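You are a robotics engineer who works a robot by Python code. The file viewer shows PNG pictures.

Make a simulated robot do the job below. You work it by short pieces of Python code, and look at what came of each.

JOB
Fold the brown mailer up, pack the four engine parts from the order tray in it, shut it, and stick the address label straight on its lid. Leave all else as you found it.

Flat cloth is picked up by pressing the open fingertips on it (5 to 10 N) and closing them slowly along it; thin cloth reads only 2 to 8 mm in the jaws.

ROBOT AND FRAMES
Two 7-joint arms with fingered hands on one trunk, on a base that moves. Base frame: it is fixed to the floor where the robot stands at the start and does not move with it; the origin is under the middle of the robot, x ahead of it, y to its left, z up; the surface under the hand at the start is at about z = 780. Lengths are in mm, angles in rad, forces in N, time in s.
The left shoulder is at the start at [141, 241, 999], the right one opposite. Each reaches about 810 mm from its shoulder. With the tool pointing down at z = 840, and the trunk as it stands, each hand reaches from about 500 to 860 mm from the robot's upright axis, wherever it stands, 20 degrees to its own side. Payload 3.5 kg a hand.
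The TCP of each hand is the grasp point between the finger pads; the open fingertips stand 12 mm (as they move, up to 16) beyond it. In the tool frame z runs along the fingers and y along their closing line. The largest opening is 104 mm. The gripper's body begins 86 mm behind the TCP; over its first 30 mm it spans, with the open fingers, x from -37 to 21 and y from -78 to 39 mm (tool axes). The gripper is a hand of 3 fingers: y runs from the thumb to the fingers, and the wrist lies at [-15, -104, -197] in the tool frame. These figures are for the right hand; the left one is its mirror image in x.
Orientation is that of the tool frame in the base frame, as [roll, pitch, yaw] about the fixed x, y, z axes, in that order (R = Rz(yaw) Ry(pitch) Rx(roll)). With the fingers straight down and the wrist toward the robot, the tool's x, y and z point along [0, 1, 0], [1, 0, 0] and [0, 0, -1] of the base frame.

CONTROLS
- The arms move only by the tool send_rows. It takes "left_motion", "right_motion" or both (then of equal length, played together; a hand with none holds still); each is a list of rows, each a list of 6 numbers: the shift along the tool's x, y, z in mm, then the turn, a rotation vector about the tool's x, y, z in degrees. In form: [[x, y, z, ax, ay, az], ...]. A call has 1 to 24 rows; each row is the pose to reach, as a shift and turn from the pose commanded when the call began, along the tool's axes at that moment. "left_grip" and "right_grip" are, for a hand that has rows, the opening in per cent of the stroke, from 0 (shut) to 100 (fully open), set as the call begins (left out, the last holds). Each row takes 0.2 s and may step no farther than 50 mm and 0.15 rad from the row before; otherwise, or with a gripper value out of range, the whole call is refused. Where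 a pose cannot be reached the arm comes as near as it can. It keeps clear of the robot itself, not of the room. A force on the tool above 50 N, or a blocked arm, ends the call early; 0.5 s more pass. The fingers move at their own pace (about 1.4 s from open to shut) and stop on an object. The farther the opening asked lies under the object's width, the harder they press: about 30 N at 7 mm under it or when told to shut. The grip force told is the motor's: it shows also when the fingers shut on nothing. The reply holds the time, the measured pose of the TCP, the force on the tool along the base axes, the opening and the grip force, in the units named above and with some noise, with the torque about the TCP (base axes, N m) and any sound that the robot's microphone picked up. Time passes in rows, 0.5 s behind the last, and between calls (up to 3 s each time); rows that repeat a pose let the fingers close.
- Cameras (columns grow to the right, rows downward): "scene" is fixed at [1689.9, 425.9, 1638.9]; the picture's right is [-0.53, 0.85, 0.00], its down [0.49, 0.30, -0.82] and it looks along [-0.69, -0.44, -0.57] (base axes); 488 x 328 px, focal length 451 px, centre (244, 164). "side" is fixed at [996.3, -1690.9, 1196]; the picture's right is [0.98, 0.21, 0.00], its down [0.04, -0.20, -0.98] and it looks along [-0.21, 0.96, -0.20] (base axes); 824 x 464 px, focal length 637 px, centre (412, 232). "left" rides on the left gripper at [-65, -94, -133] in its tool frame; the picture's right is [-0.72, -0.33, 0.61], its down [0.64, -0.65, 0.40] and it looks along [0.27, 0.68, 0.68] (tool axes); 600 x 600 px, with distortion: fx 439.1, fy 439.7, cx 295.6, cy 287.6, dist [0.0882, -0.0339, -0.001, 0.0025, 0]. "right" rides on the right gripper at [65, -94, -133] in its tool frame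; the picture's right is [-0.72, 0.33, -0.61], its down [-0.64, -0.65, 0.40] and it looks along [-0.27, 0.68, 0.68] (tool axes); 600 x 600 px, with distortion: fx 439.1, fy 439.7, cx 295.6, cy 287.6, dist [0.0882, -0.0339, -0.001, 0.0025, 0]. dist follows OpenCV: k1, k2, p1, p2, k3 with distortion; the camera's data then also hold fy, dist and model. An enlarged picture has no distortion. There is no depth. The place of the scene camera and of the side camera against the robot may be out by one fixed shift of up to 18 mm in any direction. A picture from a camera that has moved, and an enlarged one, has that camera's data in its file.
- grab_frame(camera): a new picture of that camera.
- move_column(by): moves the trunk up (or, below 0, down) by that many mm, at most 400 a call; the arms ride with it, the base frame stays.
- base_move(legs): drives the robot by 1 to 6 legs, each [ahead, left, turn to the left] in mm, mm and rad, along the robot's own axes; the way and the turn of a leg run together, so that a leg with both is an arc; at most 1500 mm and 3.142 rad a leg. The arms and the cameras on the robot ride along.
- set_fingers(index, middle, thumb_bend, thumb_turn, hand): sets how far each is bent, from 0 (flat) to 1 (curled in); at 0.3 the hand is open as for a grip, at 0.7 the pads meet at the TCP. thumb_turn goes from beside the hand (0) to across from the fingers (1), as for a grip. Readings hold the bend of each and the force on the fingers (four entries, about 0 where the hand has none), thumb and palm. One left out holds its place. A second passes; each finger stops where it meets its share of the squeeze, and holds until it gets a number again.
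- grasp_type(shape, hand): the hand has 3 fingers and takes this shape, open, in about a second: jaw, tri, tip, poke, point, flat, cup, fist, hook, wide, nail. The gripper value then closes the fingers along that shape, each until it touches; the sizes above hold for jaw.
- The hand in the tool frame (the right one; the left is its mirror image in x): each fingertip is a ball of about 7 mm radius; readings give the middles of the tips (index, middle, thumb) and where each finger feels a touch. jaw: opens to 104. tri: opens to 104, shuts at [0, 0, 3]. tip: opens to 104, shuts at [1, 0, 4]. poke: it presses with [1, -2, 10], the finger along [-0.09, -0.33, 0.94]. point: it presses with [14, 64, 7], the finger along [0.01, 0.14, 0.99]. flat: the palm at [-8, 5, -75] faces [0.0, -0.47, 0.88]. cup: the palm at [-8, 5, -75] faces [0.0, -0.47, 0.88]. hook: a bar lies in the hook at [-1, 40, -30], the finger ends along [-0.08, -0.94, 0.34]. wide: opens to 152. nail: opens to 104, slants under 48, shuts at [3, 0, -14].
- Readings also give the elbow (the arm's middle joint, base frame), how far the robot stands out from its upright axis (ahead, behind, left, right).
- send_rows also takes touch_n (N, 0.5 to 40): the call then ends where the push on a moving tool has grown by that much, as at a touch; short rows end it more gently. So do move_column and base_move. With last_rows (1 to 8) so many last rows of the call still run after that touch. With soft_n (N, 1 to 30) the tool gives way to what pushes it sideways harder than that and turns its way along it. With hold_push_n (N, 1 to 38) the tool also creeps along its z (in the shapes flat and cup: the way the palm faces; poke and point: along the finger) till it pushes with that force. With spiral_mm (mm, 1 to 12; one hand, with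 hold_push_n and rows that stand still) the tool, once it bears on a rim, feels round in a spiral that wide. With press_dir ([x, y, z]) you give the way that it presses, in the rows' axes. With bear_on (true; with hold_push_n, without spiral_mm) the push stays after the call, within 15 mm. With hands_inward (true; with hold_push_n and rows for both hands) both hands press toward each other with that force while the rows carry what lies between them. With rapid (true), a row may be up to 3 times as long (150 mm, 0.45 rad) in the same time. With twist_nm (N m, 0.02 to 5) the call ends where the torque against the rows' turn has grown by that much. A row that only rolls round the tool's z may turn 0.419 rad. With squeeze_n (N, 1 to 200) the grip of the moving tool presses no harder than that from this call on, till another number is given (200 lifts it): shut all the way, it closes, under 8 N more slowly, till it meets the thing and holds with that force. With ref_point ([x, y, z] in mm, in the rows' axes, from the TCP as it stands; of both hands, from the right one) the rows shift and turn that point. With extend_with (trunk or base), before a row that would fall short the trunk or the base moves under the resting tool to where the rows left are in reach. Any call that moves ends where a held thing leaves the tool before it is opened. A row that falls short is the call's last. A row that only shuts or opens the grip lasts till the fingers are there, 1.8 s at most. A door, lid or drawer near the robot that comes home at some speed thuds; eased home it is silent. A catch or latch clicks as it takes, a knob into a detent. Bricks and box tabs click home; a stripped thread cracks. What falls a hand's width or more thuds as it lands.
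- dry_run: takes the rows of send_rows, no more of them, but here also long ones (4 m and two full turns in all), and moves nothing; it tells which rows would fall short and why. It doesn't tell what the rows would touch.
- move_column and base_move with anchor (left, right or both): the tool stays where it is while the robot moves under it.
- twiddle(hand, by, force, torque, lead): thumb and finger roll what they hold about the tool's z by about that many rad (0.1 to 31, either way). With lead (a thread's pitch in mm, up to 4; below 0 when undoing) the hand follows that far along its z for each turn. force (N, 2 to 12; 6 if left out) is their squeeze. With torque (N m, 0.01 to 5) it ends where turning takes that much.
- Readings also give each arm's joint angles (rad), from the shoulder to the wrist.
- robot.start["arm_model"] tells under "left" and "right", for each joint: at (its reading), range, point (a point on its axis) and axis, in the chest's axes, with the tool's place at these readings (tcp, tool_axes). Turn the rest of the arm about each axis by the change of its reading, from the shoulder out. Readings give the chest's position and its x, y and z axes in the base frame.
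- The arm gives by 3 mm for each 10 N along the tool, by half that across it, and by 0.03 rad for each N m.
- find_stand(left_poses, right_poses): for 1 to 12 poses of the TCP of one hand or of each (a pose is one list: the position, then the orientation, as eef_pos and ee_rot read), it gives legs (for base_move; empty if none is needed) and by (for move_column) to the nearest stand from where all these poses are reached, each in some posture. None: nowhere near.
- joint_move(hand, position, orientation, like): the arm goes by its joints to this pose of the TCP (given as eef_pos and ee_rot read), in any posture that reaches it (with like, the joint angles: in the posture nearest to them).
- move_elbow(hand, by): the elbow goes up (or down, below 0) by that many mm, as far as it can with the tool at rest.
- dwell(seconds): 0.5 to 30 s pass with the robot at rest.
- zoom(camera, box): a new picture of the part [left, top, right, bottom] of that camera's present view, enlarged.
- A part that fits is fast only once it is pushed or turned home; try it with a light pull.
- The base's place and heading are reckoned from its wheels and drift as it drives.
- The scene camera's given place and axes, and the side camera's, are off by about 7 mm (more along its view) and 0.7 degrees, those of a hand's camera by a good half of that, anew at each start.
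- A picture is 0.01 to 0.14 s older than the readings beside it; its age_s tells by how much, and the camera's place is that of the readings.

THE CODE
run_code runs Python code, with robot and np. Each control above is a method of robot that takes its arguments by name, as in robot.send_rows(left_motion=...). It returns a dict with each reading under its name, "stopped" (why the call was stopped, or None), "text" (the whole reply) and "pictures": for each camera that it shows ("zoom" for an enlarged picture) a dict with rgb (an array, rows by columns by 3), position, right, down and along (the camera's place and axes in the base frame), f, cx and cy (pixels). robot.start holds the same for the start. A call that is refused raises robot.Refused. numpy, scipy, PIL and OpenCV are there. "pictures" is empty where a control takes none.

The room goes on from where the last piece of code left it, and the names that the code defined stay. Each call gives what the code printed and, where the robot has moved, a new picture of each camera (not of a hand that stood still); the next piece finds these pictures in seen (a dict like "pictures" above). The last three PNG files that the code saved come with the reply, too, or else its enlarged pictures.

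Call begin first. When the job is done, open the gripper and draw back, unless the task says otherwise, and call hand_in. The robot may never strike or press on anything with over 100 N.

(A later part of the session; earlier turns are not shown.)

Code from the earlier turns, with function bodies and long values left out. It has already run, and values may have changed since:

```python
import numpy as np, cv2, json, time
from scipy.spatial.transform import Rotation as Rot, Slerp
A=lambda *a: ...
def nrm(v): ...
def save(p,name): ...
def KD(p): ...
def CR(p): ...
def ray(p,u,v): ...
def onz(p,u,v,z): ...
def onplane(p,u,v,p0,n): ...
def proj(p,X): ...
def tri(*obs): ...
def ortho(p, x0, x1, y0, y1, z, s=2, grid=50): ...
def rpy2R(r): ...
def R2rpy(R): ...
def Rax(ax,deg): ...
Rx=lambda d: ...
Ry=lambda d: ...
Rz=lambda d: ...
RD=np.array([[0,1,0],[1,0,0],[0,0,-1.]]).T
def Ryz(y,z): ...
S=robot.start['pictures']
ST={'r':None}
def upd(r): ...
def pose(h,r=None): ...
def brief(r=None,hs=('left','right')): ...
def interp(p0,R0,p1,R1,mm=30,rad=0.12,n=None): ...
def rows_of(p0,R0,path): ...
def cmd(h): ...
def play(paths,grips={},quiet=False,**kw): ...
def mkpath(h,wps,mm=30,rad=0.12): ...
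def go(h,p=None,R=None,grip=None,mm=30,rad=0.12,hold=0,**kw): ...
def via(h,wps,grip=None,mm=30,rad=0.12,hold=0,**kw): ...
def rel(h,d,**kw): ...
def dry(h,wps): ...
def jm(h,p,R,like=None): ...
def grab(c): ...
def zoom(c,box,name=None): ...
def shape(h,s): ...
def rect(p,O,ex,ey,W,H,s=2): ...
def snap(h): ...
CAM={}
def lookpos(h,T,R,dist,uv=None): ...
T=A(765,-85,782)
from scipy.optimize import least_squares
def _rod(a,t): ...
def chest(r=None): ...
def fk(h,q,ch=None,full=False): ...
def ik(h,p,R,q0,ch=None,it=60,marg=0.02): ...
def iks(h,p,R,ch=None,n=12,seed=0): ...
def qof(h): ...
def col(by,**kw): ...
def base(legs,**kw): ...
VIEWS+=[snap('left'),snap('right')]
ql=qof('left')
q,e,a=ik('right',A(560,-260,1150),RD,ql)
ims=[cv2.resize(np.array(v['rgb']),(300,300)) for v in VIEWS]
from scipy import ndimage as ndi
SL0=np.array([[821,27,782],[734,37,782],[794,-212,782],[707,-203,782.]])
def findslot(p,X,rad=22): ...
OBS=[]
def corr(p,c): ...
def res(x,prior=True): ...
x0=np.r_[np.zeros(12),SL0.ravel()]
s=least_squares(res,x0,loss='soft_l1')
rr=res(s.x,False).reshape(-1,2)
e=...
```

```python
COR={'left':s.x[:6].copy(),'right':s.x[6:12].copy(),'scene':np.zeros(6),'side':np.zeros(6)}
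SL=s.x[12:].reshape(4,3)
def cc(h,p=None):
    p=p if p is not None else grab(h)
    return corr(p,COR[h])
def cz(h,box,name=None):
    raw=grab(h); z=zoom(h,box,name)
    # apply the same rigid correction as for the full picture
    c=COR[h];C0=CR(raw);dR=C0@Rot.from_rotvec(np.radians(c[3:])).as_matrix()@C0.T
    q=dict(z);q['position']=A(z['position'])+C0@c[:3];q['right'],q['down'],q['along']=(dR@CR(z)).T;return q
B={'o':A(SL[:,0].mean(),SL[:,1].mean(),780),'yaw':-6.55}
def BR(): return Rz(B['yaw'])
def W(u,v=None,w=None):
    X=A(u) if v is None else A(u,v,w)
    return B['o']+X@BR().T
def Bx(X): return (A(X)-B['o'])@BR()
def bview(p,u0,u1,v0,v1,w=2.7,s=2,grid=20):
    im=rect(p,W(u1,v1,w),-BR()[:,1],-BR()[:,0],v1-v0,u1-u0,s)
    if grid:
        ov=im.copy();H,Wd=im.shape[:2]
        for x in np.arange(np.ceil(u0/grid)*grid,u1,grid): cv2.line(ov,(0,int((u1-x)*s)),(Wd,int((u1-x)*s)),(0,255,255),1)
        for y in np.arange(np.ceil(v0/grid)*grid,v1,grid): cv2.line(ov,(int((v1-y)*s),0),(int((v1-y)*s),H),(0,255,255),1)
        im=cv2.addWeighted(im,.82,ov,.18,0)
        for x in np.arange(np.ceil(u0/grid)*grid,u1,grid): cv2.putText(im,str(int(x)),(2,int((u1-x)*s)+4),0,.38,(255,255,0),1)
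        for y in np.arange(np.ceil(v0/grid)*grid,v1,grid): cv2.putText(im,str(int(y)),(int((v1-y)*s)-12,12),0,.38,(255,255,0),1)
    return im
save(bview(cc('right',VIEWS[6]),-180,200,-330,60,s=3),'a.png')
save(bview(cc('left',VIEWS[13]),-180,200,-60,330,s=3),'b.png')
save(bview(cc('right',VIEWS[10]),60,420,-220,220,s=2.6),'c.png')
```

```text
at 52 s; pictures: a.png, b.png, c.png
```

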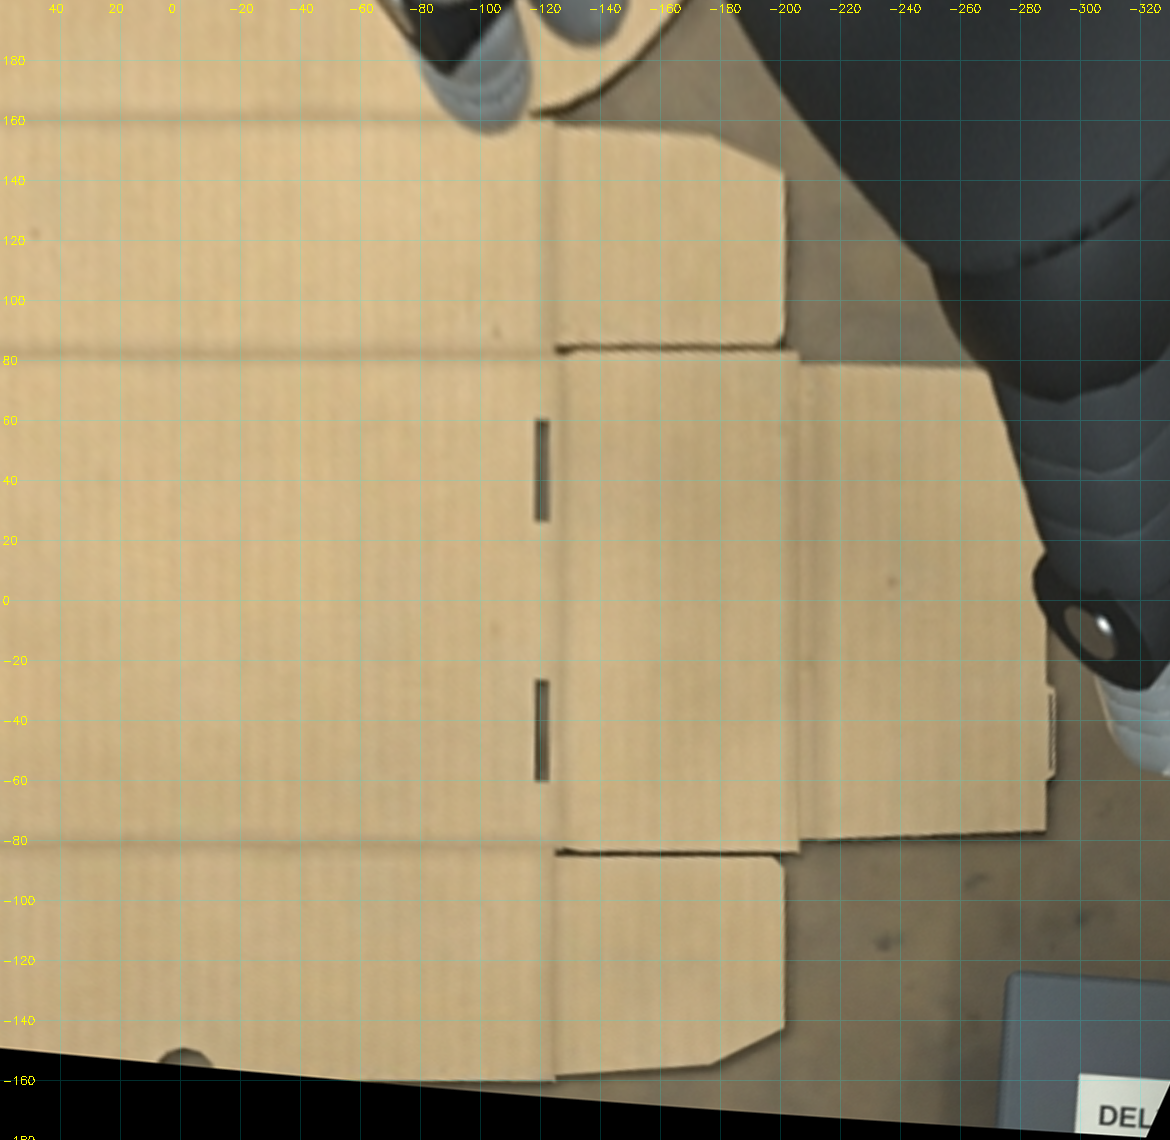

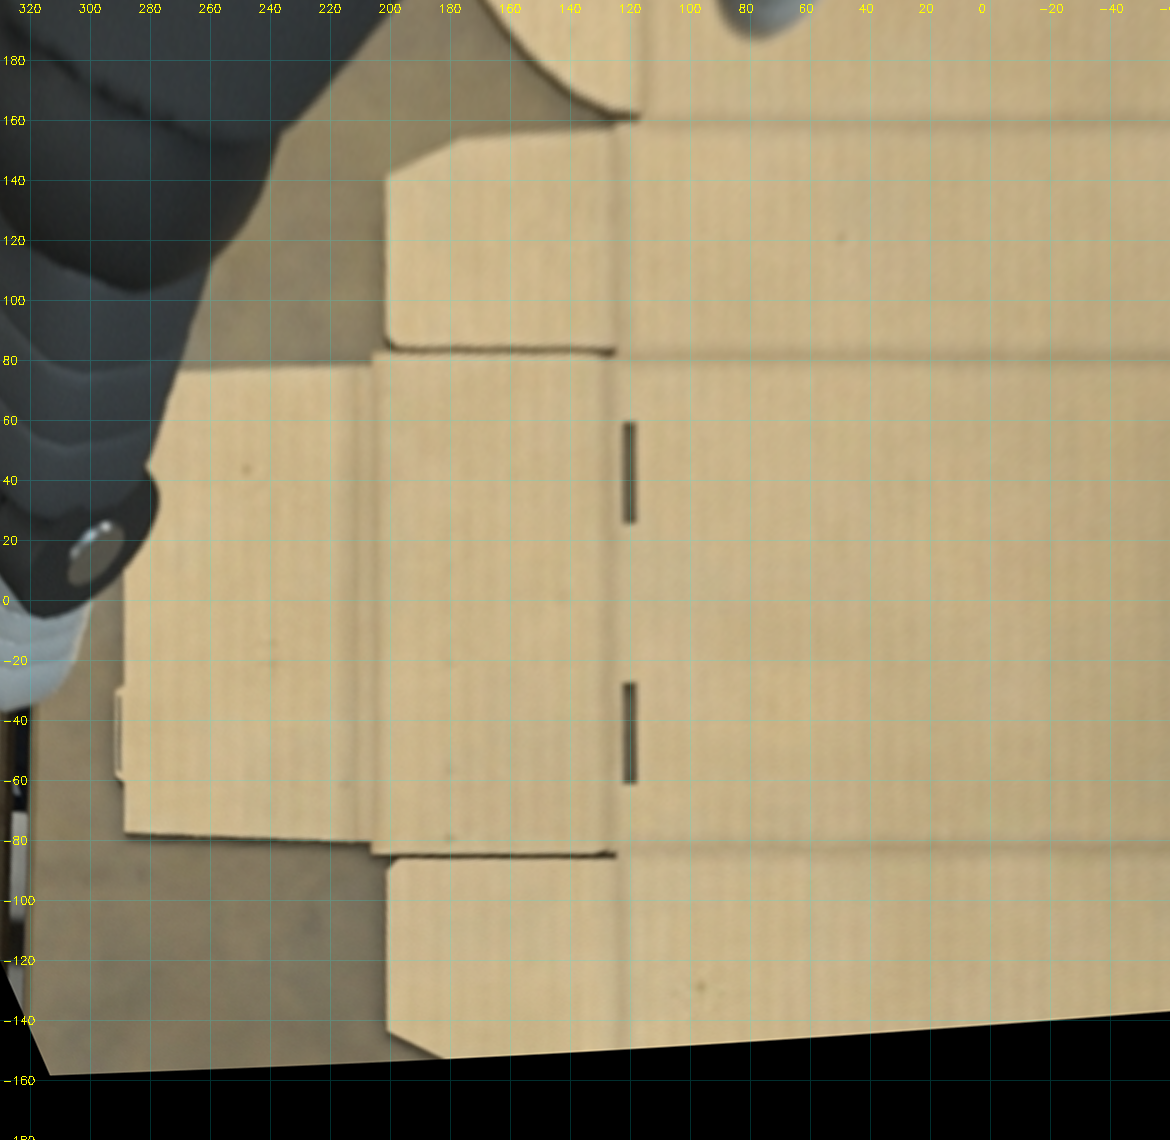

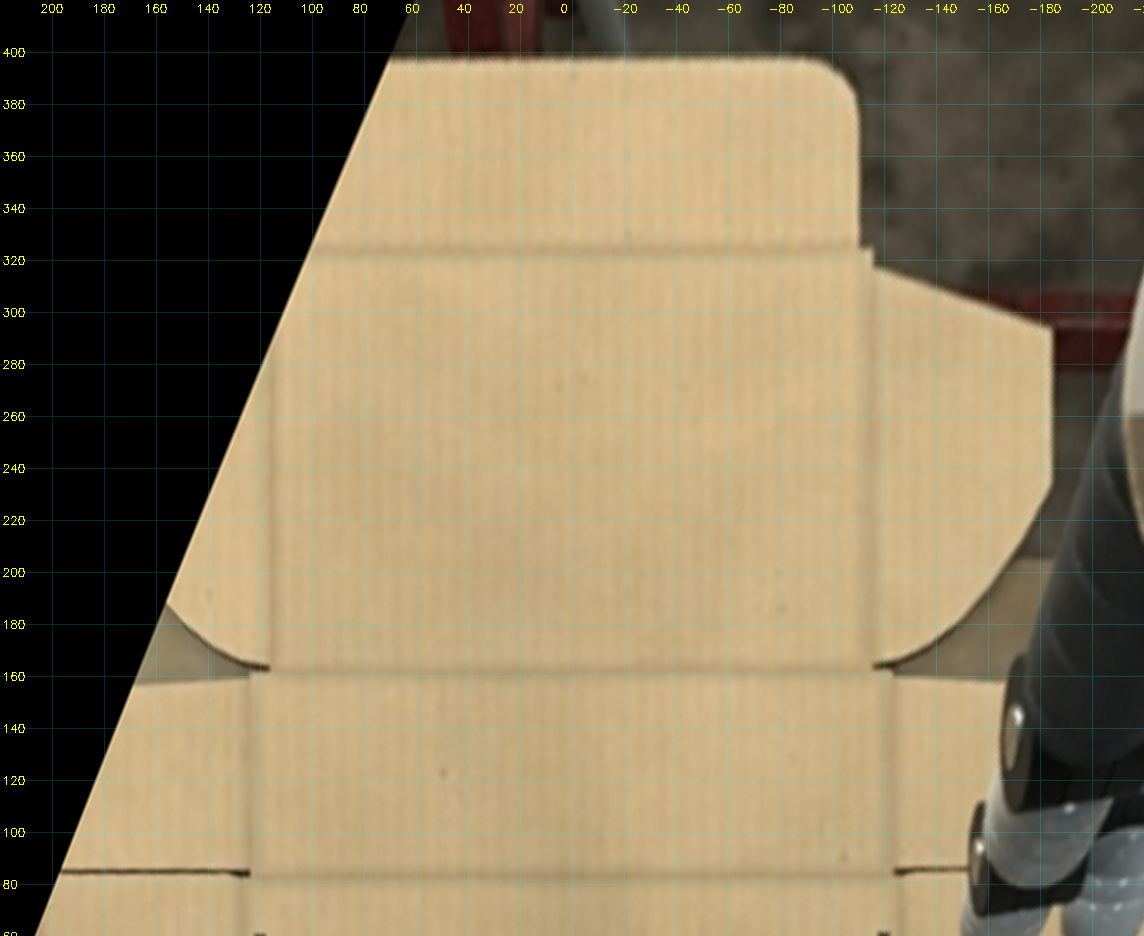

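```python
go('right',[620,-330,1000],RD)
def profile(h,s=2.0):
    p,R=pose(h); sd=grab('side'); uv=proj(sd,p+R@A(0,-20,-90))[0]
    z=zoom('side',[uv[0]-125,uv[1]-70,uv[0]+125,uv[1]+70])
    O=p+R@A(0,-150,-230)
    im=rect(z,O,R[:,1],R[:,2],280,260,s)
    ov=im.copy()
    for y in range(-140,130,20): cv2.line(ov,(int((y+150)*s),0),(int((y+150)*s),9999),(0,255,255),1)
    for zz in range(-220,30,20): cv2.line(ov,(0,int((zz+230)*s)),(9999,int((zz+230)*s)),(0,255,255),1)
    im=cv2.addWeighted(im,.85,ov,.15,0)
    for t in ST['r'][h+'_fingertips']: cv2.circle(im,(int((t[1]+150)*s),int((t[2]+230)*s)),int(7*s),(255,0,0),1)
    cv2.drawMarker(im,(int(150*s),int(230*s)),(0,255,0))
    return im
ims=[]
for sh,g in[('jaw',100),('jaw',0),('nail',100),('nail',40),('nail',10),('point',None)]:
    shape('right',sh)
    if g is not None: go('right',grip=g,hold=7,quiet=True)
    r=ST['r'];print(sh,g,r['right_fingertips'],r['right_bend'],r['right_width'])
    ims.append(profile('right'))
save(np.vstack([np.hstack(ims[:3]),np.hstack(ims[3:])]),'a.png')
```

```text
R p [ 615.7 -329.7 1001.5] y [1.0, 0.01, -0.0] z [-0.0, 0.0, -1.0] F [0.2, 0.2, -0.4] w 103.7 g 0.1 ff [0.0, 0.1, 0.0, 0.1, 0.0, 0.0]
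jaw 100 [[6.2, 57.7, 2.6], [-11.1, 58.8, 4.6], [-0.5, -58.7, 1.1]] [0.3, 0.3, 0.3, 0.97] 103.7
jaw 0 [[5.6, -2.7, 2.1], [-13.1, 0.6, 1.8], [-2.3, 2.9, -1.4]] [0.72, 0.72, 0.76, 1.0] 0.0
nail 100 [[-0.9, 59.4, 1.8], [-8.7, -4.0, -46.8], [0.5, -59.2, 2.4]] [0.31, 0.93, 0.3, 0.97] 97.7
nail 40 [[1.6, 26.9, -14.3], [-8.7, -4.0, -46.8], [0.9, -28.9, -15.3]] [0.63, 0.93, 0.42, 1.0] 41.9
nail 10 [[3.3, 12.7, -13.9], [-8.7, -4.0, -46.8], [3.5, -12.6, -14.8]] [0.74, 0.93, 0.5, 1.0] 10.2
point None [[13.6, 66.8, -1.8], [-9.9, -8.2, -52.7], [18.2, 33.9, -26.3]] [0.25, 0.96, 0.98, 0.62] 0.1
at 75 s; pictures: scene, right, side, a.png
```

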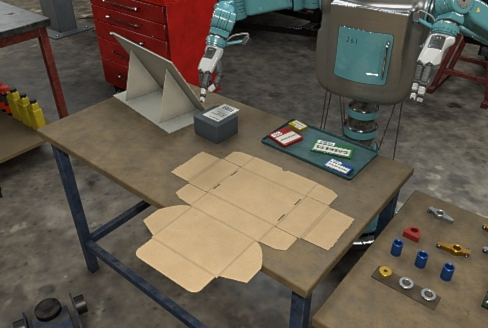

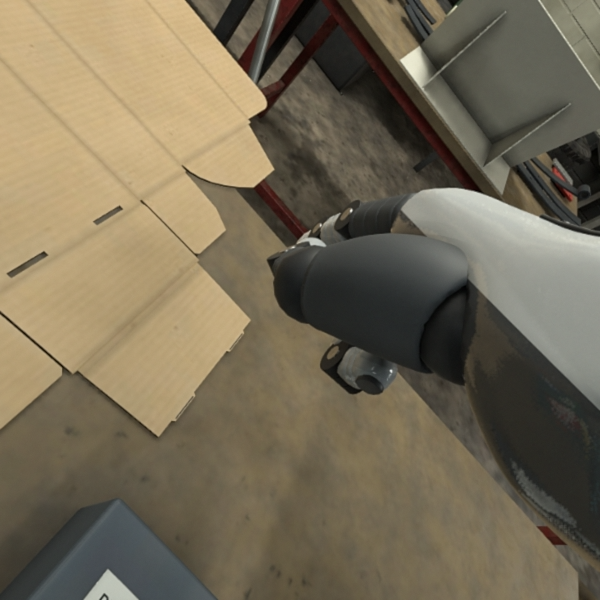

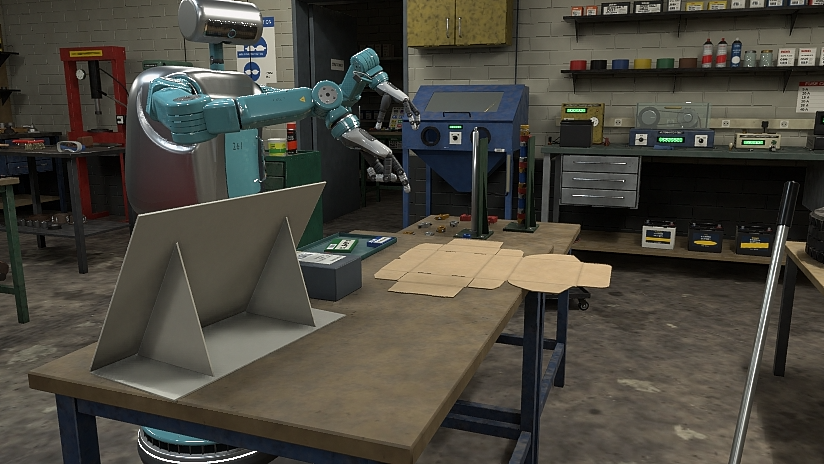

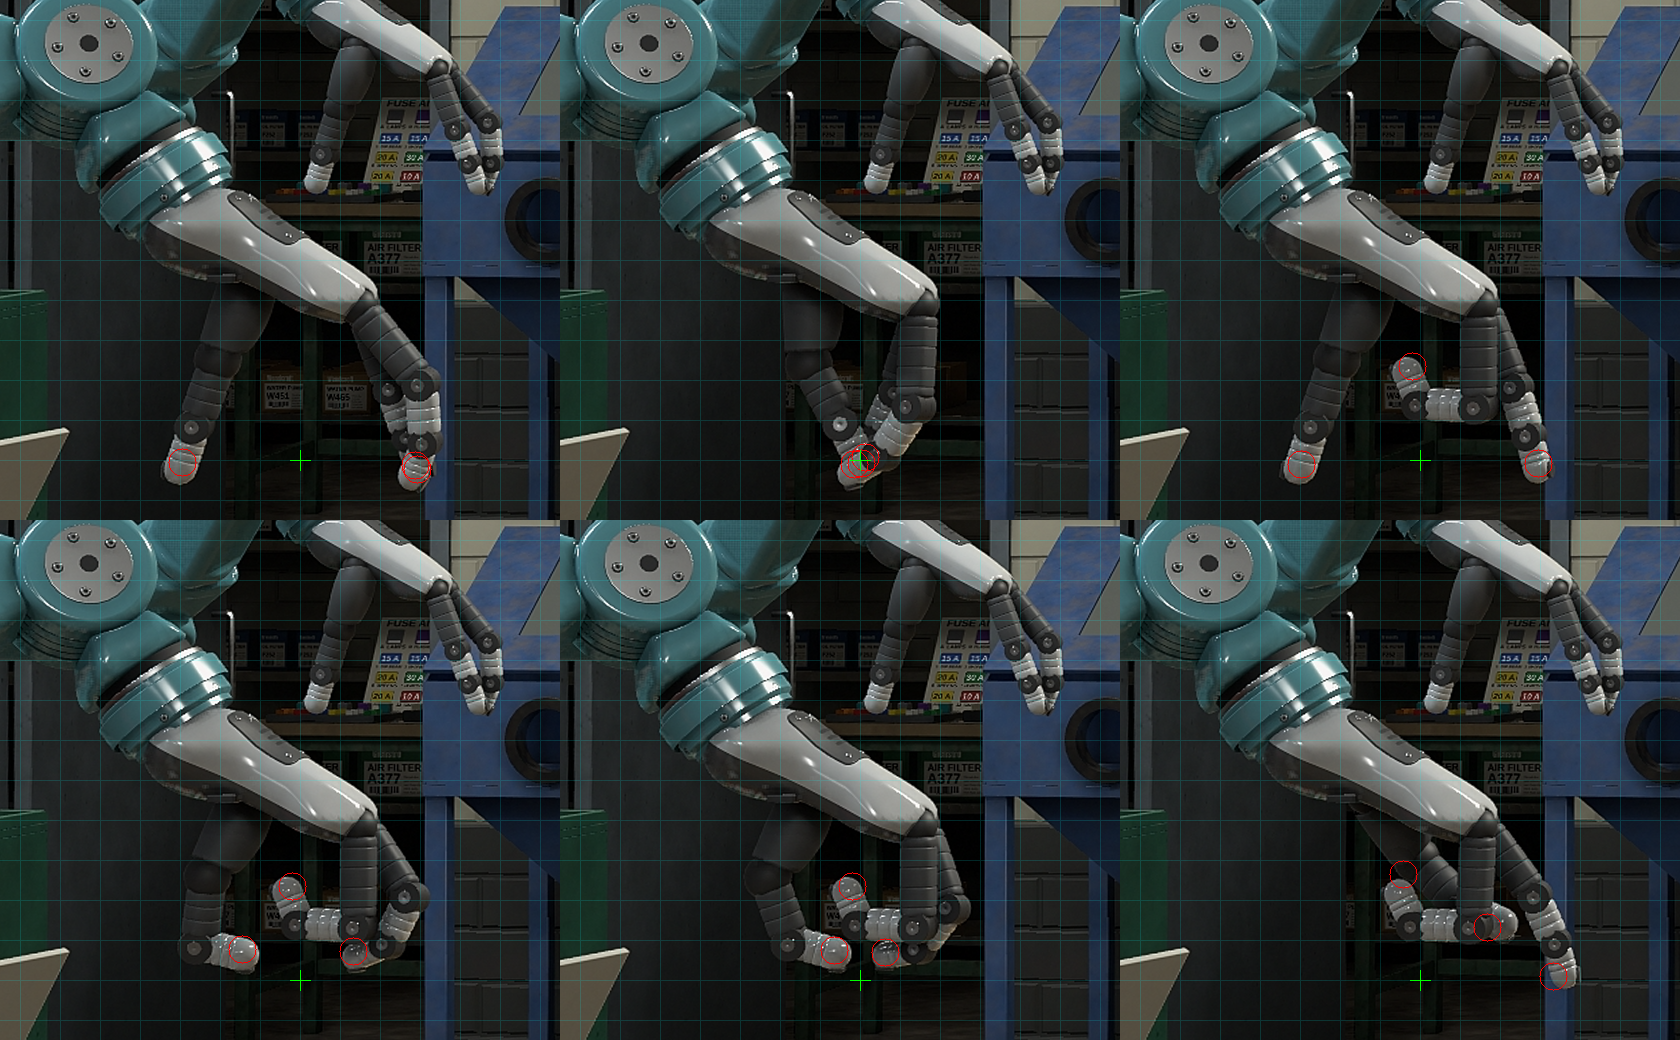

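```python
shape('right','nail'); go('right',grip=45,hold=7,quiet=True); print(ST['r']['right_fingertips'])
p,R=pose('right'); uv=proj(grab('side'),p+A(0,0,20))[0]
z=zoom('side',[uv[0]-40,uv[1]-22,uv[0]+40,uv[1]+22],'b.png')
z=zoom('right',[200,220,400,420],'c.png')
ims=[]
for sh,g in[('flat',None),('poke',None),('hook',None),('wide',100),('tip',30),('jaw',30)]:
    shape('right',sh)
    if g is not None: go('right',grip=g,hold=7,quiet=True)
    r=ST['r'];print(sh,g,r['right_fingertips'],r['right_bend'],r['right_width'])
    ims.append(profile('right'))
save(np.vstack([np.hstack(ims[:3]),np.hstack(ims[3:])]),'a.png')
```

```text
[[1.1, 31.1, -13.3], [-9.4, -4.0, -47.1], [1.5, -31.4, -14.1]]
flat None [[11.4, 94.9, -23.5], [-10.2, 101.6, -16.1], [49.0, 51.8, -45.6]] [0.02, 0.03, 0.33, 0.14] 95.9
poke None [[-0.2, 13.9, 5.8], [-8.6, -3.9, -43.5], [36.3, 39.0, -29.8]] [0.59, 0.9, 0.0, 0.08] 0.3
hook None [[8.0, 33.8, -16.5], [-11.2, 39.2, -9.2], [50.1, 49.0, -41.9]] [0.58, 0.51, 0.75, 0.14] 40.1
wide 100 [[6.3, 81.9, -13.9], [-11.2, 83.3, -13.5], [-0.2, -83.1, -15.6]] [0.14, 0.16, 0.0, 1.0] 151.8
tip 30 [[-0.8, 22.7, 3.6], [-8.8, -3.7, -47.5], [0.0, -23.7, 3.2]] [0.58, 0.93, 0.58, 1.0] 32.2
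jaw 30 [[5.7, 23.6, 4.0], [-11.0, 23.2, 4.5], [-0.4, -23.6, 2.6]] [0.58, 0.58, 0.57, 1.0] 32.1
at 94 s; pictures: scene, right, side, b.png, c.png, a.png
```

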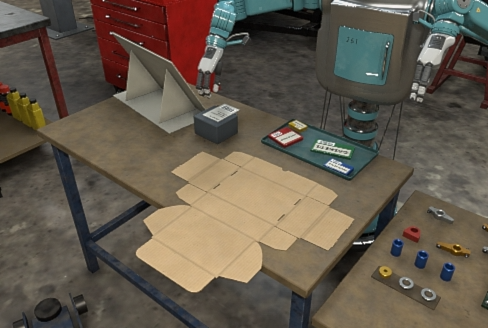

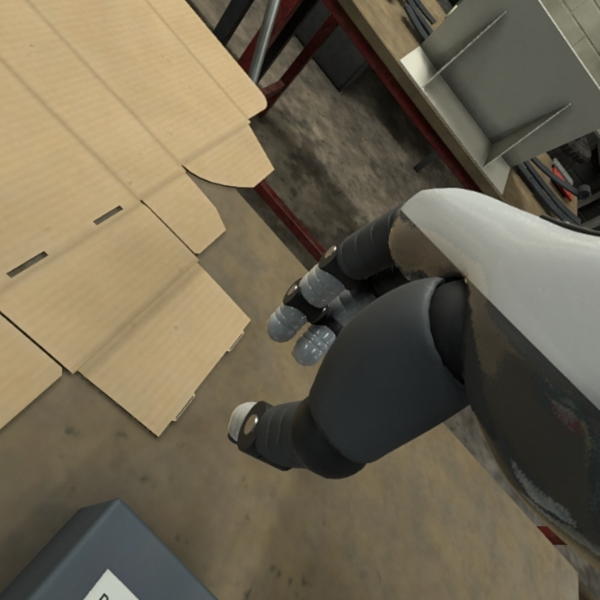

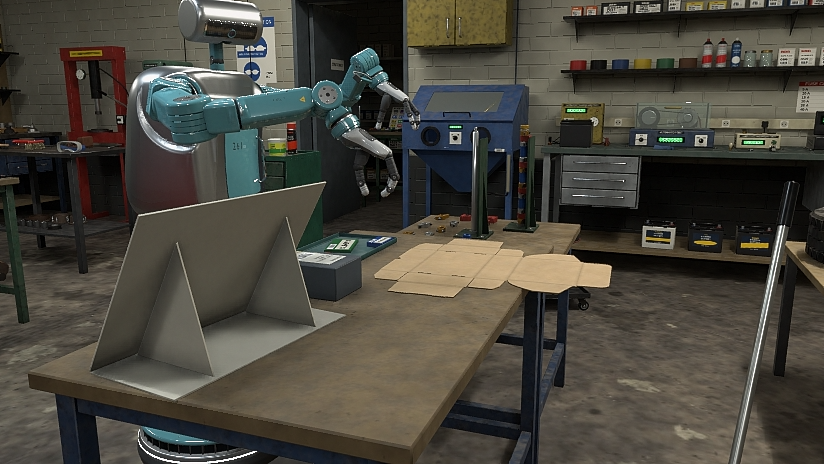

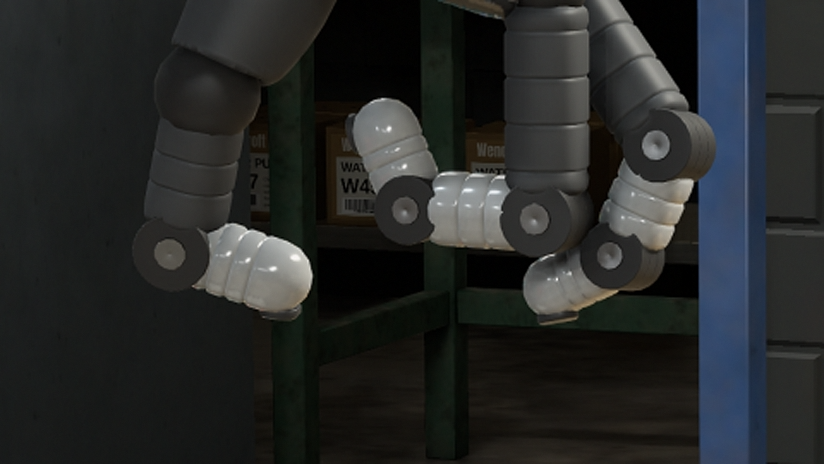

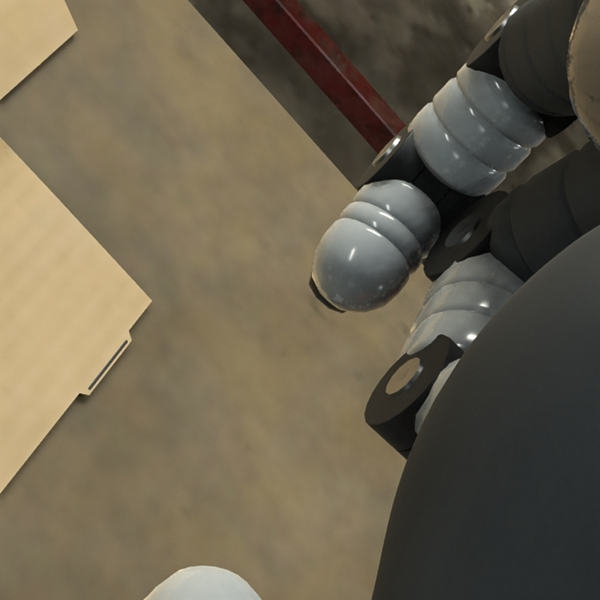

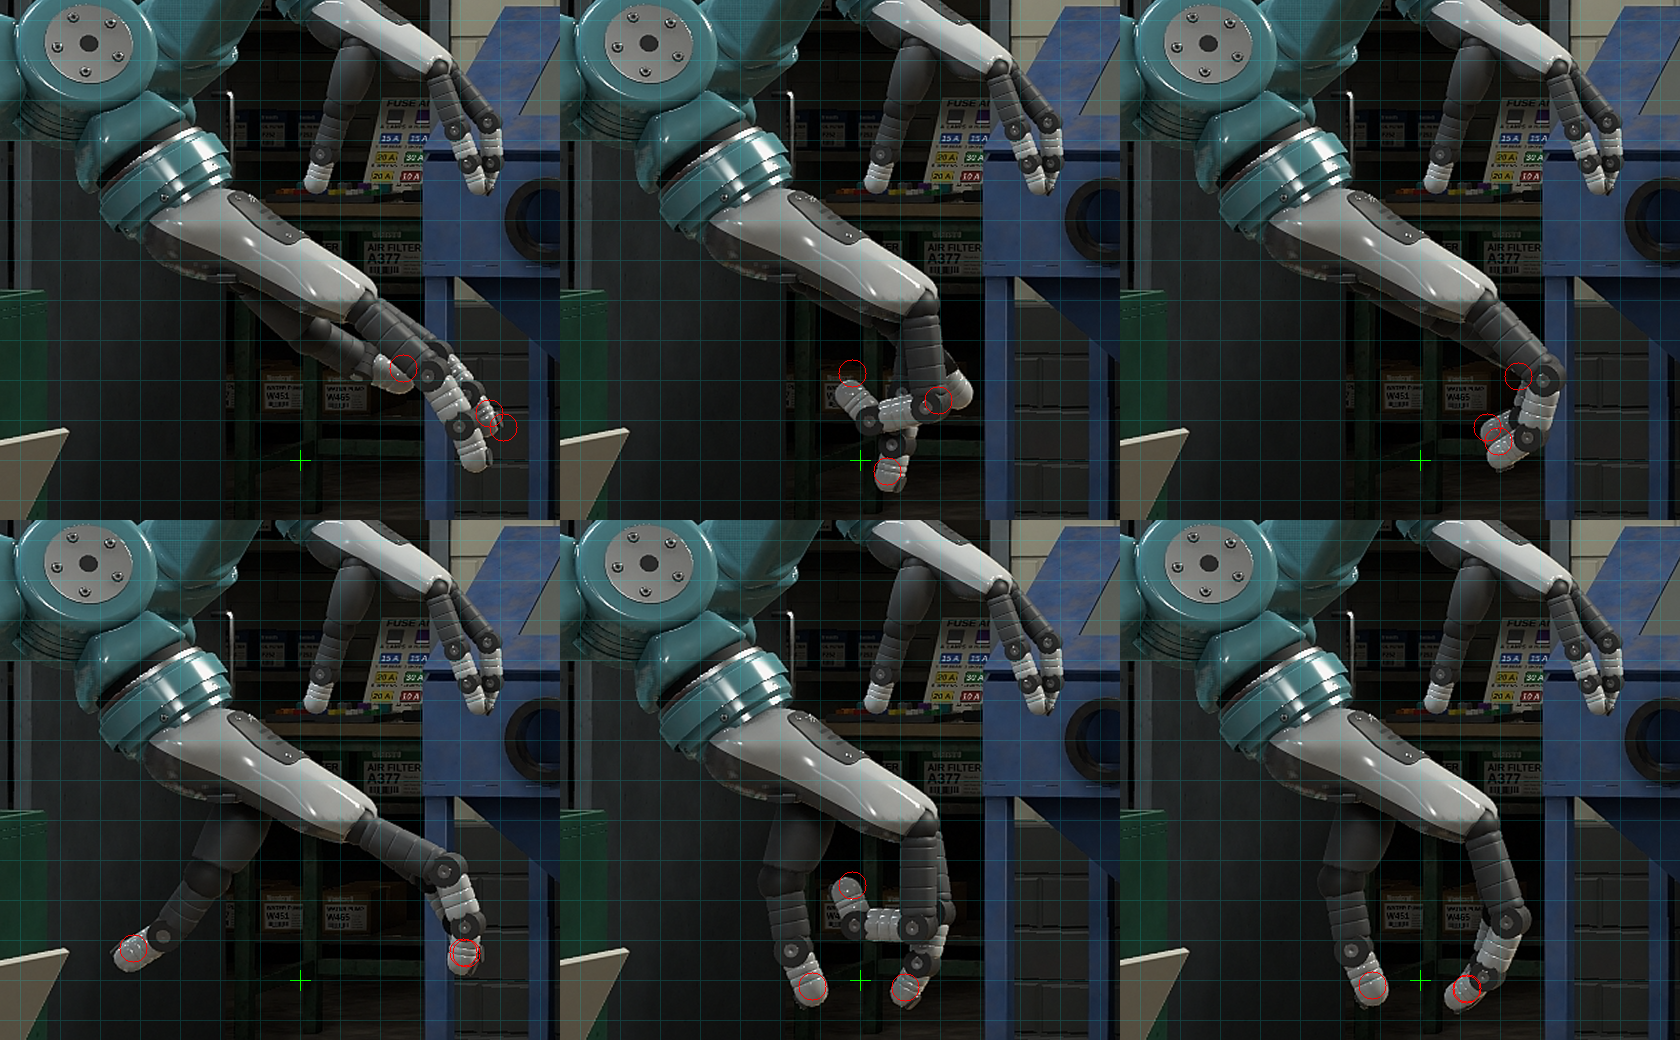

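```python
shape('right','jaw')
# look from the robot's right side toward the table's near-left leg
for p,R in [([200,-480,900],Rz(75)@Ry(5)@RD),([220,-500,930],Rz(60)@Ry(10)@RD)]:
    print(iks('right',p,R)[:1])
print(np.round(R@CAM['right'][1][:,2],2))
dry('right',[([450,-380,1120],RD),([230,-520,1120],RD),([130,-560,930],Rz(35)@Ry(0)@RD)])
```

```text
[(np.float64(0.4928919370357958), array([ 1.2,  2.1, -1.7,  2. ,  2.2, -1. , -1.8]))]
[(np.float64(0.4533618844494951), array([ 1.2,  2.1, -1.5,  2. ,  2.1, -1. , -1.4]))]
[ 0.5  0.3 -0.8]
every row is in reach
right fingertips at the last pose, as now bent (base frame): [[175.0, -522.0, 927.0], [186.0, -534.0, 926.0], [83.0, -593.0, 928.0]]
at 95 s; pictures: scene, right, side
```

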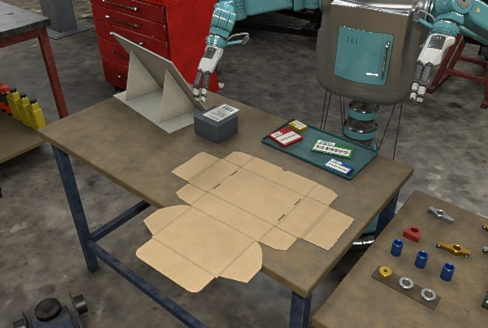

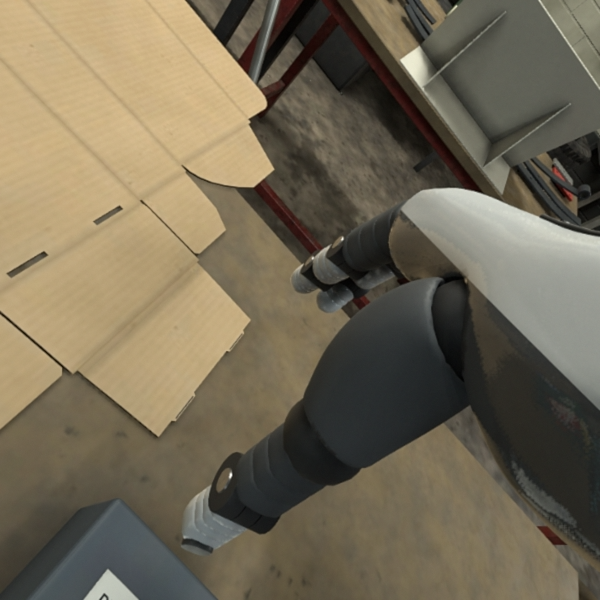

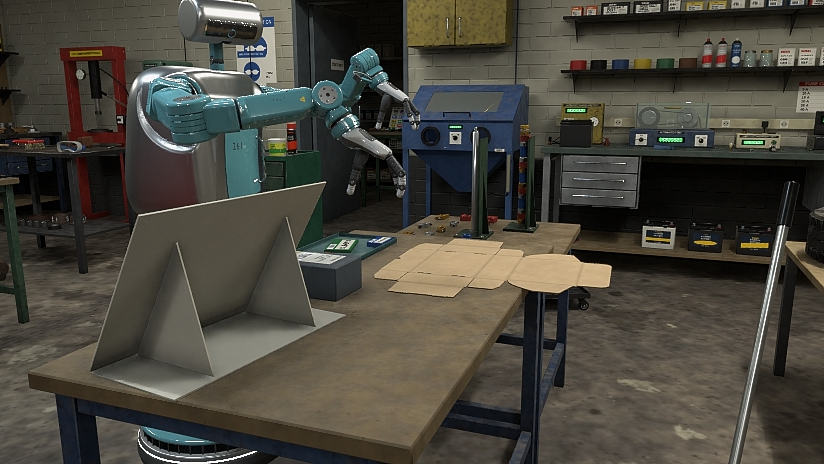

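```python
r=via('right',[([450,-380,1120],RD),([230,-500,1120],RD),([130,-520,900],Rz(45)@Ry(0)@RD)])
print(r['right_elbow'])
```

```text
R p [ 127.9 -520.1  900.6] y [0.71, 0.71, 0.0] z [0.0, -0.0, -1.0] F [1.1, 0.7, 0.4] w 98.8 g 0.0 ff [0.0, 0.0, 0.0, 0.1, 0.0, 0.1]
[-153.0, -438.0, 1143.4]
at 101 s; pictures: scene, right, side
```

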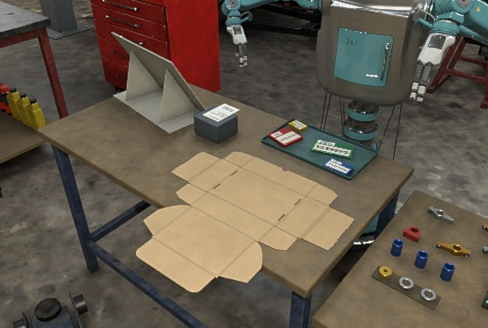

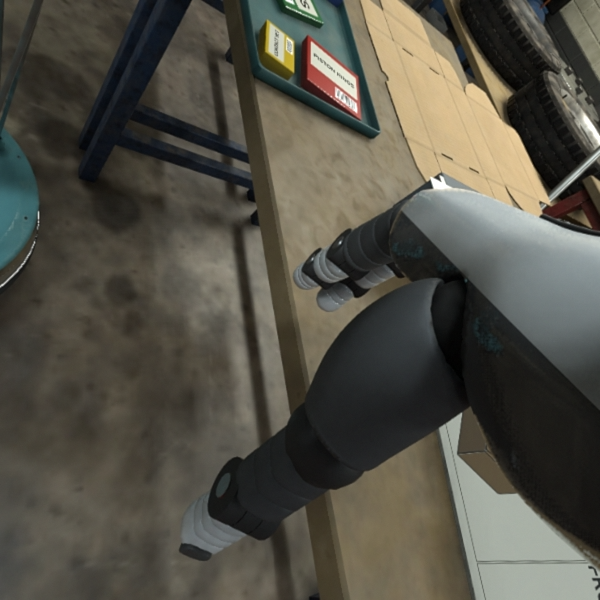

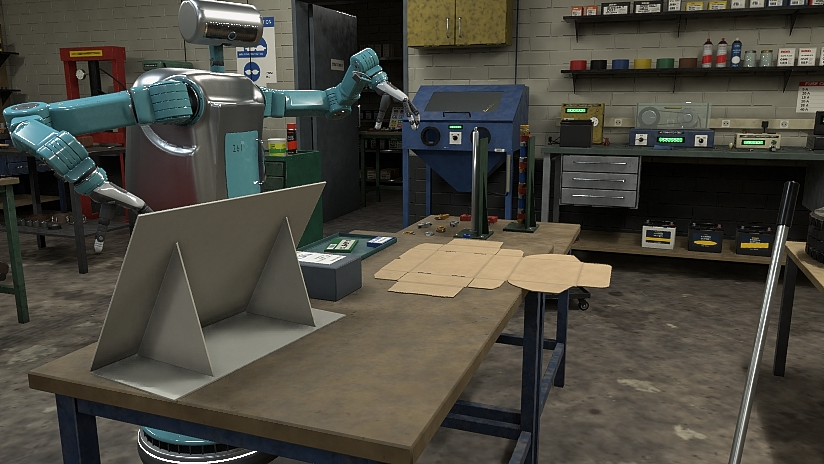

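```python
p=cc('right'); print('leg',onz(p,80,178,0),onz(p,95,182,0),'edge',onz(p,254,75,780),onz(p,310,400,780))
V2=[p]
# calibrate fixed cameras on known blank points
PTS=[(-160,124.5),(-160,-124.5),(-77,288.5),(77,288.5),(-77,-288.5),(77,-288.5)]
zs=zoom('scene',[120,130,370,310],'a.png'); zd=zoom('side',[360,190,630,340],'b.png')
print(proj(zs,W(A([(u,v,2.7) for u,v in PTS]))), proj(zd,W(A([(u,v,2.7) for u,v in PTS]))))
via('right',[([200,-500,1120],Rz(10)@RD),([330,-400,1100],Rz(0)@RD)]); V2.append(cc('right'))
go('right',[350,-330,1000],Rz(-15)@RD,hold=2); V2.append(cc('right'))
```

```text
leg [392.6 234.    0. ] [429.2 228.9   0. ] edge [ 305.6 -177.9  780. ] [ 252.5 -525.1  780. ]
[[396.3 102.3]
 [278.5  50.9]
 [462.9 169.3]
 [413.6 227.3]
 [182.7  39.7]
 [124.4  77.1]] [[160.4 177.6]
 [ 63.4 241.6]
 [290.5 149. ]
 [441.7 159.7]
 [ 86.2 305.2]
 [288.8 325.4]]
R p [ 329.6 -399.7 1102.8] y [1.0, -0.0, 0.0] z [0.0, -0.0, -1.0] F [0.3, 0.5, 0.1] w 98.8 g 0.0 ff [0.0, 0.0, 0.1, 0.0, 0.0, 0.0]
R p [ 334.2 -385.7 1075.9] y [1.0, -0.07, -0.0] z [-0.0, -0.0, -1.0] F [0.6, -0.6, 0.2] w 98.8 g 0.1 ff [0.0, 0.1, 0.0, 0.1, 0.0, 0.0]
at 105 s; pictures: scene, right, side, a.png, b.png
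```

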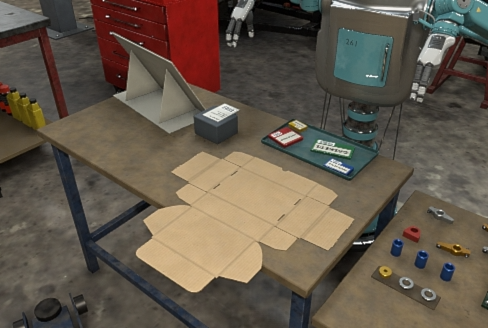

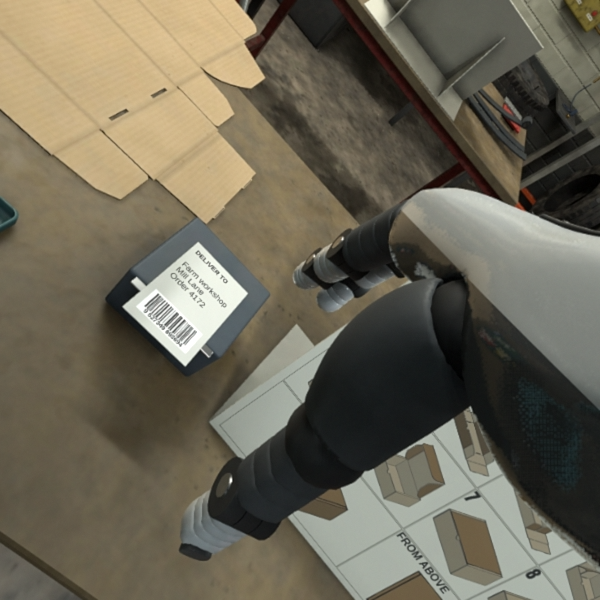

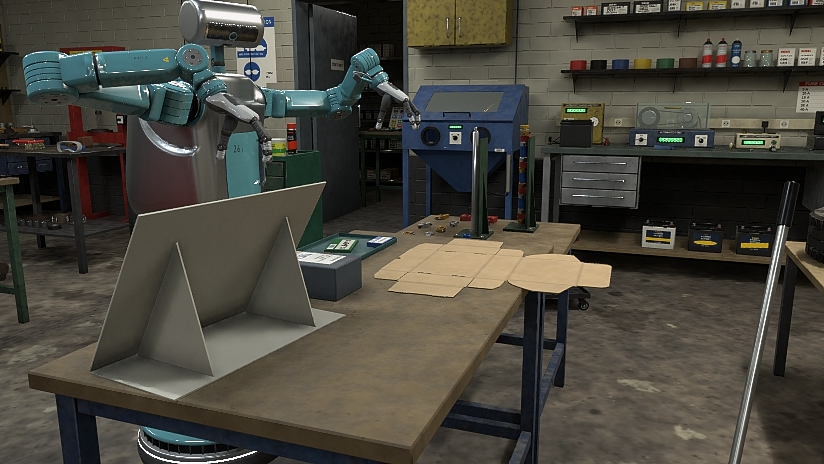

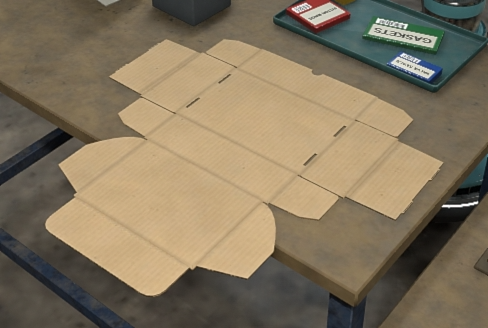

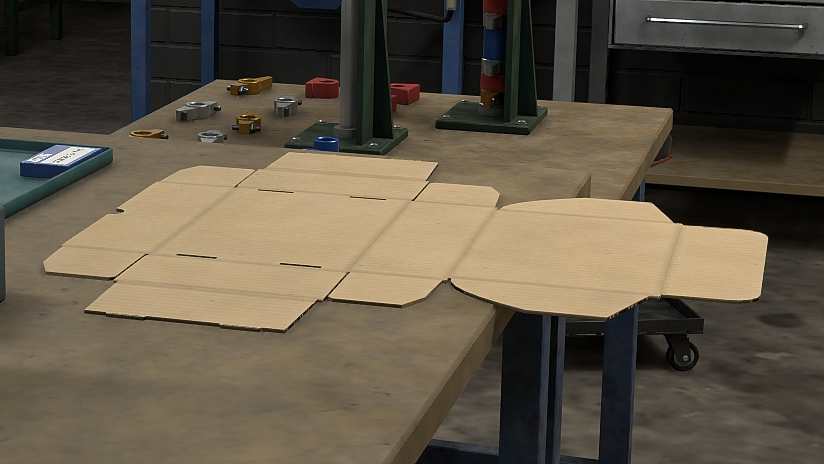

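```python
print(ST['r']['text'][:400])
a=V2[-1]; b=cc('right',S['right'])
def T2(*o):
    X,e=tri(*o); print(X,Bx(X),e); return X
print('disp'); T2((a,197,219),(b,235,228)); T2((a,269,294),(b,312,320)); T2((a,131,270),(b,155,287))
print('label'); T2((a,200,241),(b,234,257));T2((a,247,292),(b,288,318));T2((a,186,367),(b,213,405));T2((a,124,308),(b,146,330))
# fixed cameras: slots + corners
def fitcam(h,z,raw,pts,uvs):
    def f(c):
        C0=CR(raw);dR=C0@Rot.from_rotvec(np.radians(c[3:])).as_matrix()@C0.T
        q=dict(z);q['position']=A(z['position'])+C0@c[:3];q['right'],q['down'],q['along']=(dR@CR(z)).T
        return np.r_[(proj(q,pts)-uvs).ravel(),c[:3]/10,c[3:]/.7]
    s=least_squares(f,np.zeros(6));print(h,np.round(s.x,2).tolist(),np.round(s.fun[:-6],1).tolist());return s.x
P=W(A([(43.4,120,2.7),(-43.4,120,2.7),(43.4,-120,2.7),(-43.4,-120,2.7),(-77,288.5,2.7),(77,288.5,2.7),(-77,-288.5,2.7),(77,-288.5,2.7)]))
COR['scene']=fitcam('scene',zs,seen['scene'],P,A([(309.5,159.5),(339,131),(192.5,102.5),(224,78.5),(443,162),(394,219),(166,39),(110,76)]))
COR['side']=fitcam('side',zd,seen['side'],P,A([(368,198),(276,191),(300,265),(196.5,256),(289,152),(437,162),(84,310),(285,330)]))
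```

```text
time: 104.8
left_eef_pos: [519.4, 277.3, 1118.8]
left_ee_rot: [-3.139, -0.002, 1.573]
left_force: [0.5, -0.4, -0.3]
left_ft_torque: [0.0, 0.01, 0.02]
left_width: 103.6
left_finger_force: 0.2
left_shape: jaw
left_bend: [0.3, 0.3, 0.3, 0.97]
left_finger forces: [0.1, 0.0, 0.1, 0.0, 0.0, 0.0]
left_fingertips: [[-5.7, 57.9, 2.8], [10.7, 59.1, 4.5], [0.1, -59.1, 2.3]]
left_joint angles: [1.59, 0.997, -
disp
[ 596.5 -340.   842.6] [-133.3 -276.8   62.6] [1.4, 1.4]
[ 585.7 -463.4  829.8] [-129.9 -400.6   49.8] [0.2, 0.2]
[ 609.3 -324.5  659.3] [-122.4 -259.8 -120.7] [0.9, 0.9]
label
[ 645.9 -367.9  758.7] [ -81.  -298.8  -21.3] [0.4, 0.4]
[ 564.6 -436.7  831.4] [-153.9 -376.5   51.4] [0.8, 0.8]
[ 466.9 -428.4  783.4] [-252.  -379.3    3.4] [1.7, 1.7]
[ 517.  -343.5  725.5] [-211.8 -289.2  -54.5] [0.8, 0.8]
scene [10.02, 5.41, -16.98, 0.05, 0.79, 0.7] [0.1, -0.2, 0.2, 0.0, 0.2, -0.3, 0.4, -0.1, -0.2, 0.2, 0.4, 0.5, 0.4, -0.4, -1.3, 0.2]
side [3.34, -6.07, -7.68, -0.08, -0.04, 0.15] [-0.8, -0.1, -0.4, 0.0, 0.0, 0.2, 0.2, 0.2, -0.9, -0.1, 1.7, 0.2, -0.1, -0.1, 0.3, -0.3]
at 105 s; pictures: none, as the robot has not moved
```

```python
zs2=cz('scene',[180,92,260,150],'a.png'); zd2=cz('side',[280,225,400,310],'b.png'); zr=cz('right',[90,200,290,400],'c.png')
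```

```text
at 105 s; pictures: a.png, b.png, c.png
```

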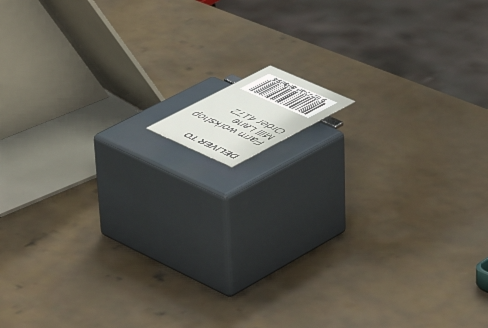

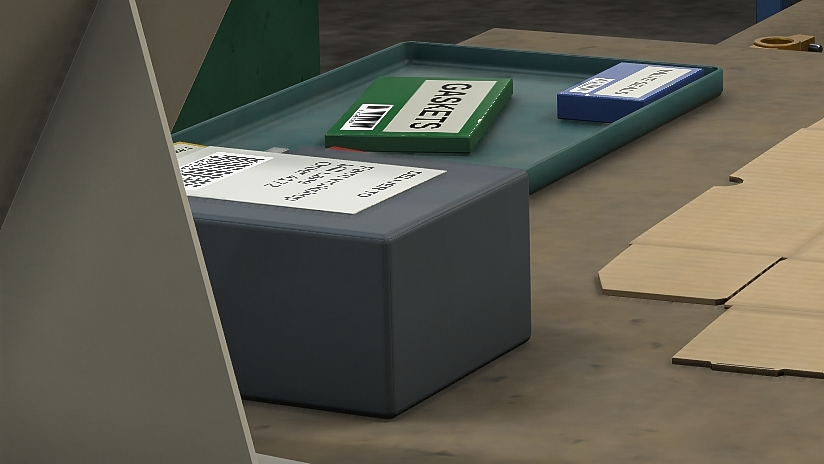

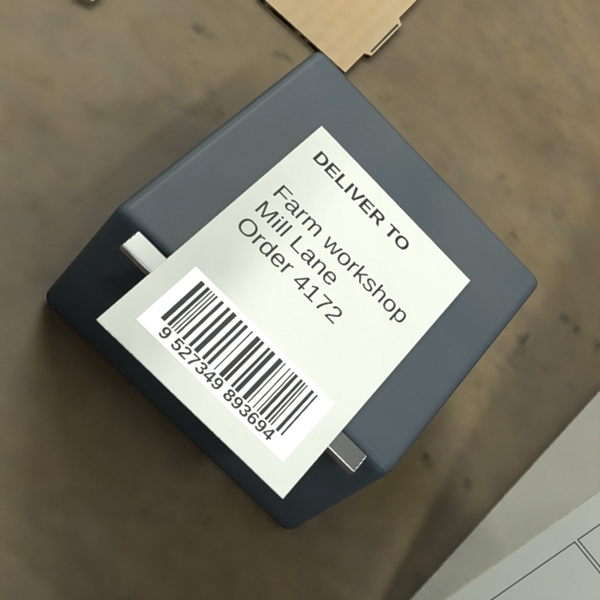

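```python
print('label')
LB=[T2((zr,322,126),(zs2,232,167),(zd2,446,171)),T2((zr,470,280),(zs2,146,128),(zd2,354,213)),T2((zr,284,498),(zs2,269,66)),T2((zr,96,319),(zs2,355,101))]
print('disp')
DP=[T2((zr,318,52),(zs2,226,197),(zd2,528,171)),T2((zr,538,283),(zs2,94,137),(zd2,388,238)),T2((zr,384,474),(zs2,214,77)),T2((zr,119,209),(zs2,344,131))]
sc=cc('scene')
save(bview(sc,-480,-100,-420,340,w=20,s=1.6,grid=40),'a.png')
go('right',[450,-330,1120],RD)
r=base([[130,-8,-0.114]])
brief()
```

```text
label
[ 555.8 -354.8  856.6] [-172.  -296.    76.6] [1.5, 1.3, 1.3]
[ 542.1 -429.7  856.8] [-177.1 -372.    76.8] [1.2, 1.1, 1.3]
[ 430.9 -408.4  856.3] [-290.  -363.5   76.3] [0.4, 0.4]
[ 444.4 -332.9  856.8] [-285.2 -287.    76.8] [0.6, 0.6]
disp
[ 585.8 -338.9  854.2] [-144.  -276.9   74.2] [0.8, 0.7, 0.6]
[ 564.5 -454.9  854. ] [-152.  -394.5   74. ] [1.0, 1.4, 1.0]
[ 458.8 -434.1  853.9] [-259.3 -385.9   73.9] [0.6, 0.6]
[ 480.5 -318.9  855.6] [-250.9 -269.    75.6] [0.4, 0.4]
R p [ 452.8 -328.5 1120.2] y [1.0, -0.01, -0.01] z [-0.01, 0.01, -1.0] F [0.0, -0.2, -0.2] w 98.8 g 0.0 ff [0.1, 0.0, 0.1, 0.0, 0.0, 0.1]
None [134.2, -15.5, -0.124] [181.4, -21.1, 1195.8]
L p [ 682.6  195.9 1118.8] y [0.99, -0.12, -0.0] z [-0.0, 0.0, -1.0] F [0.1, -0.1, -0.9] w 103.6 g 0.2 ff [0.0, 0.0, 0.0, 0.0, 0.0, 0.1]
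R p [ 543.1 -397.1 1119.5] y [0.99, -0.12, -0.0] z [-0.0, 0.01, -1.0] F [-0.4, 0.0, 0.4] w 98.8 g 0.1 ff [0.1, 0.0, 0.0, 0.0, 0.1, 0.0]
at 108 s; pictures: scene, right, left, side, a.png
```

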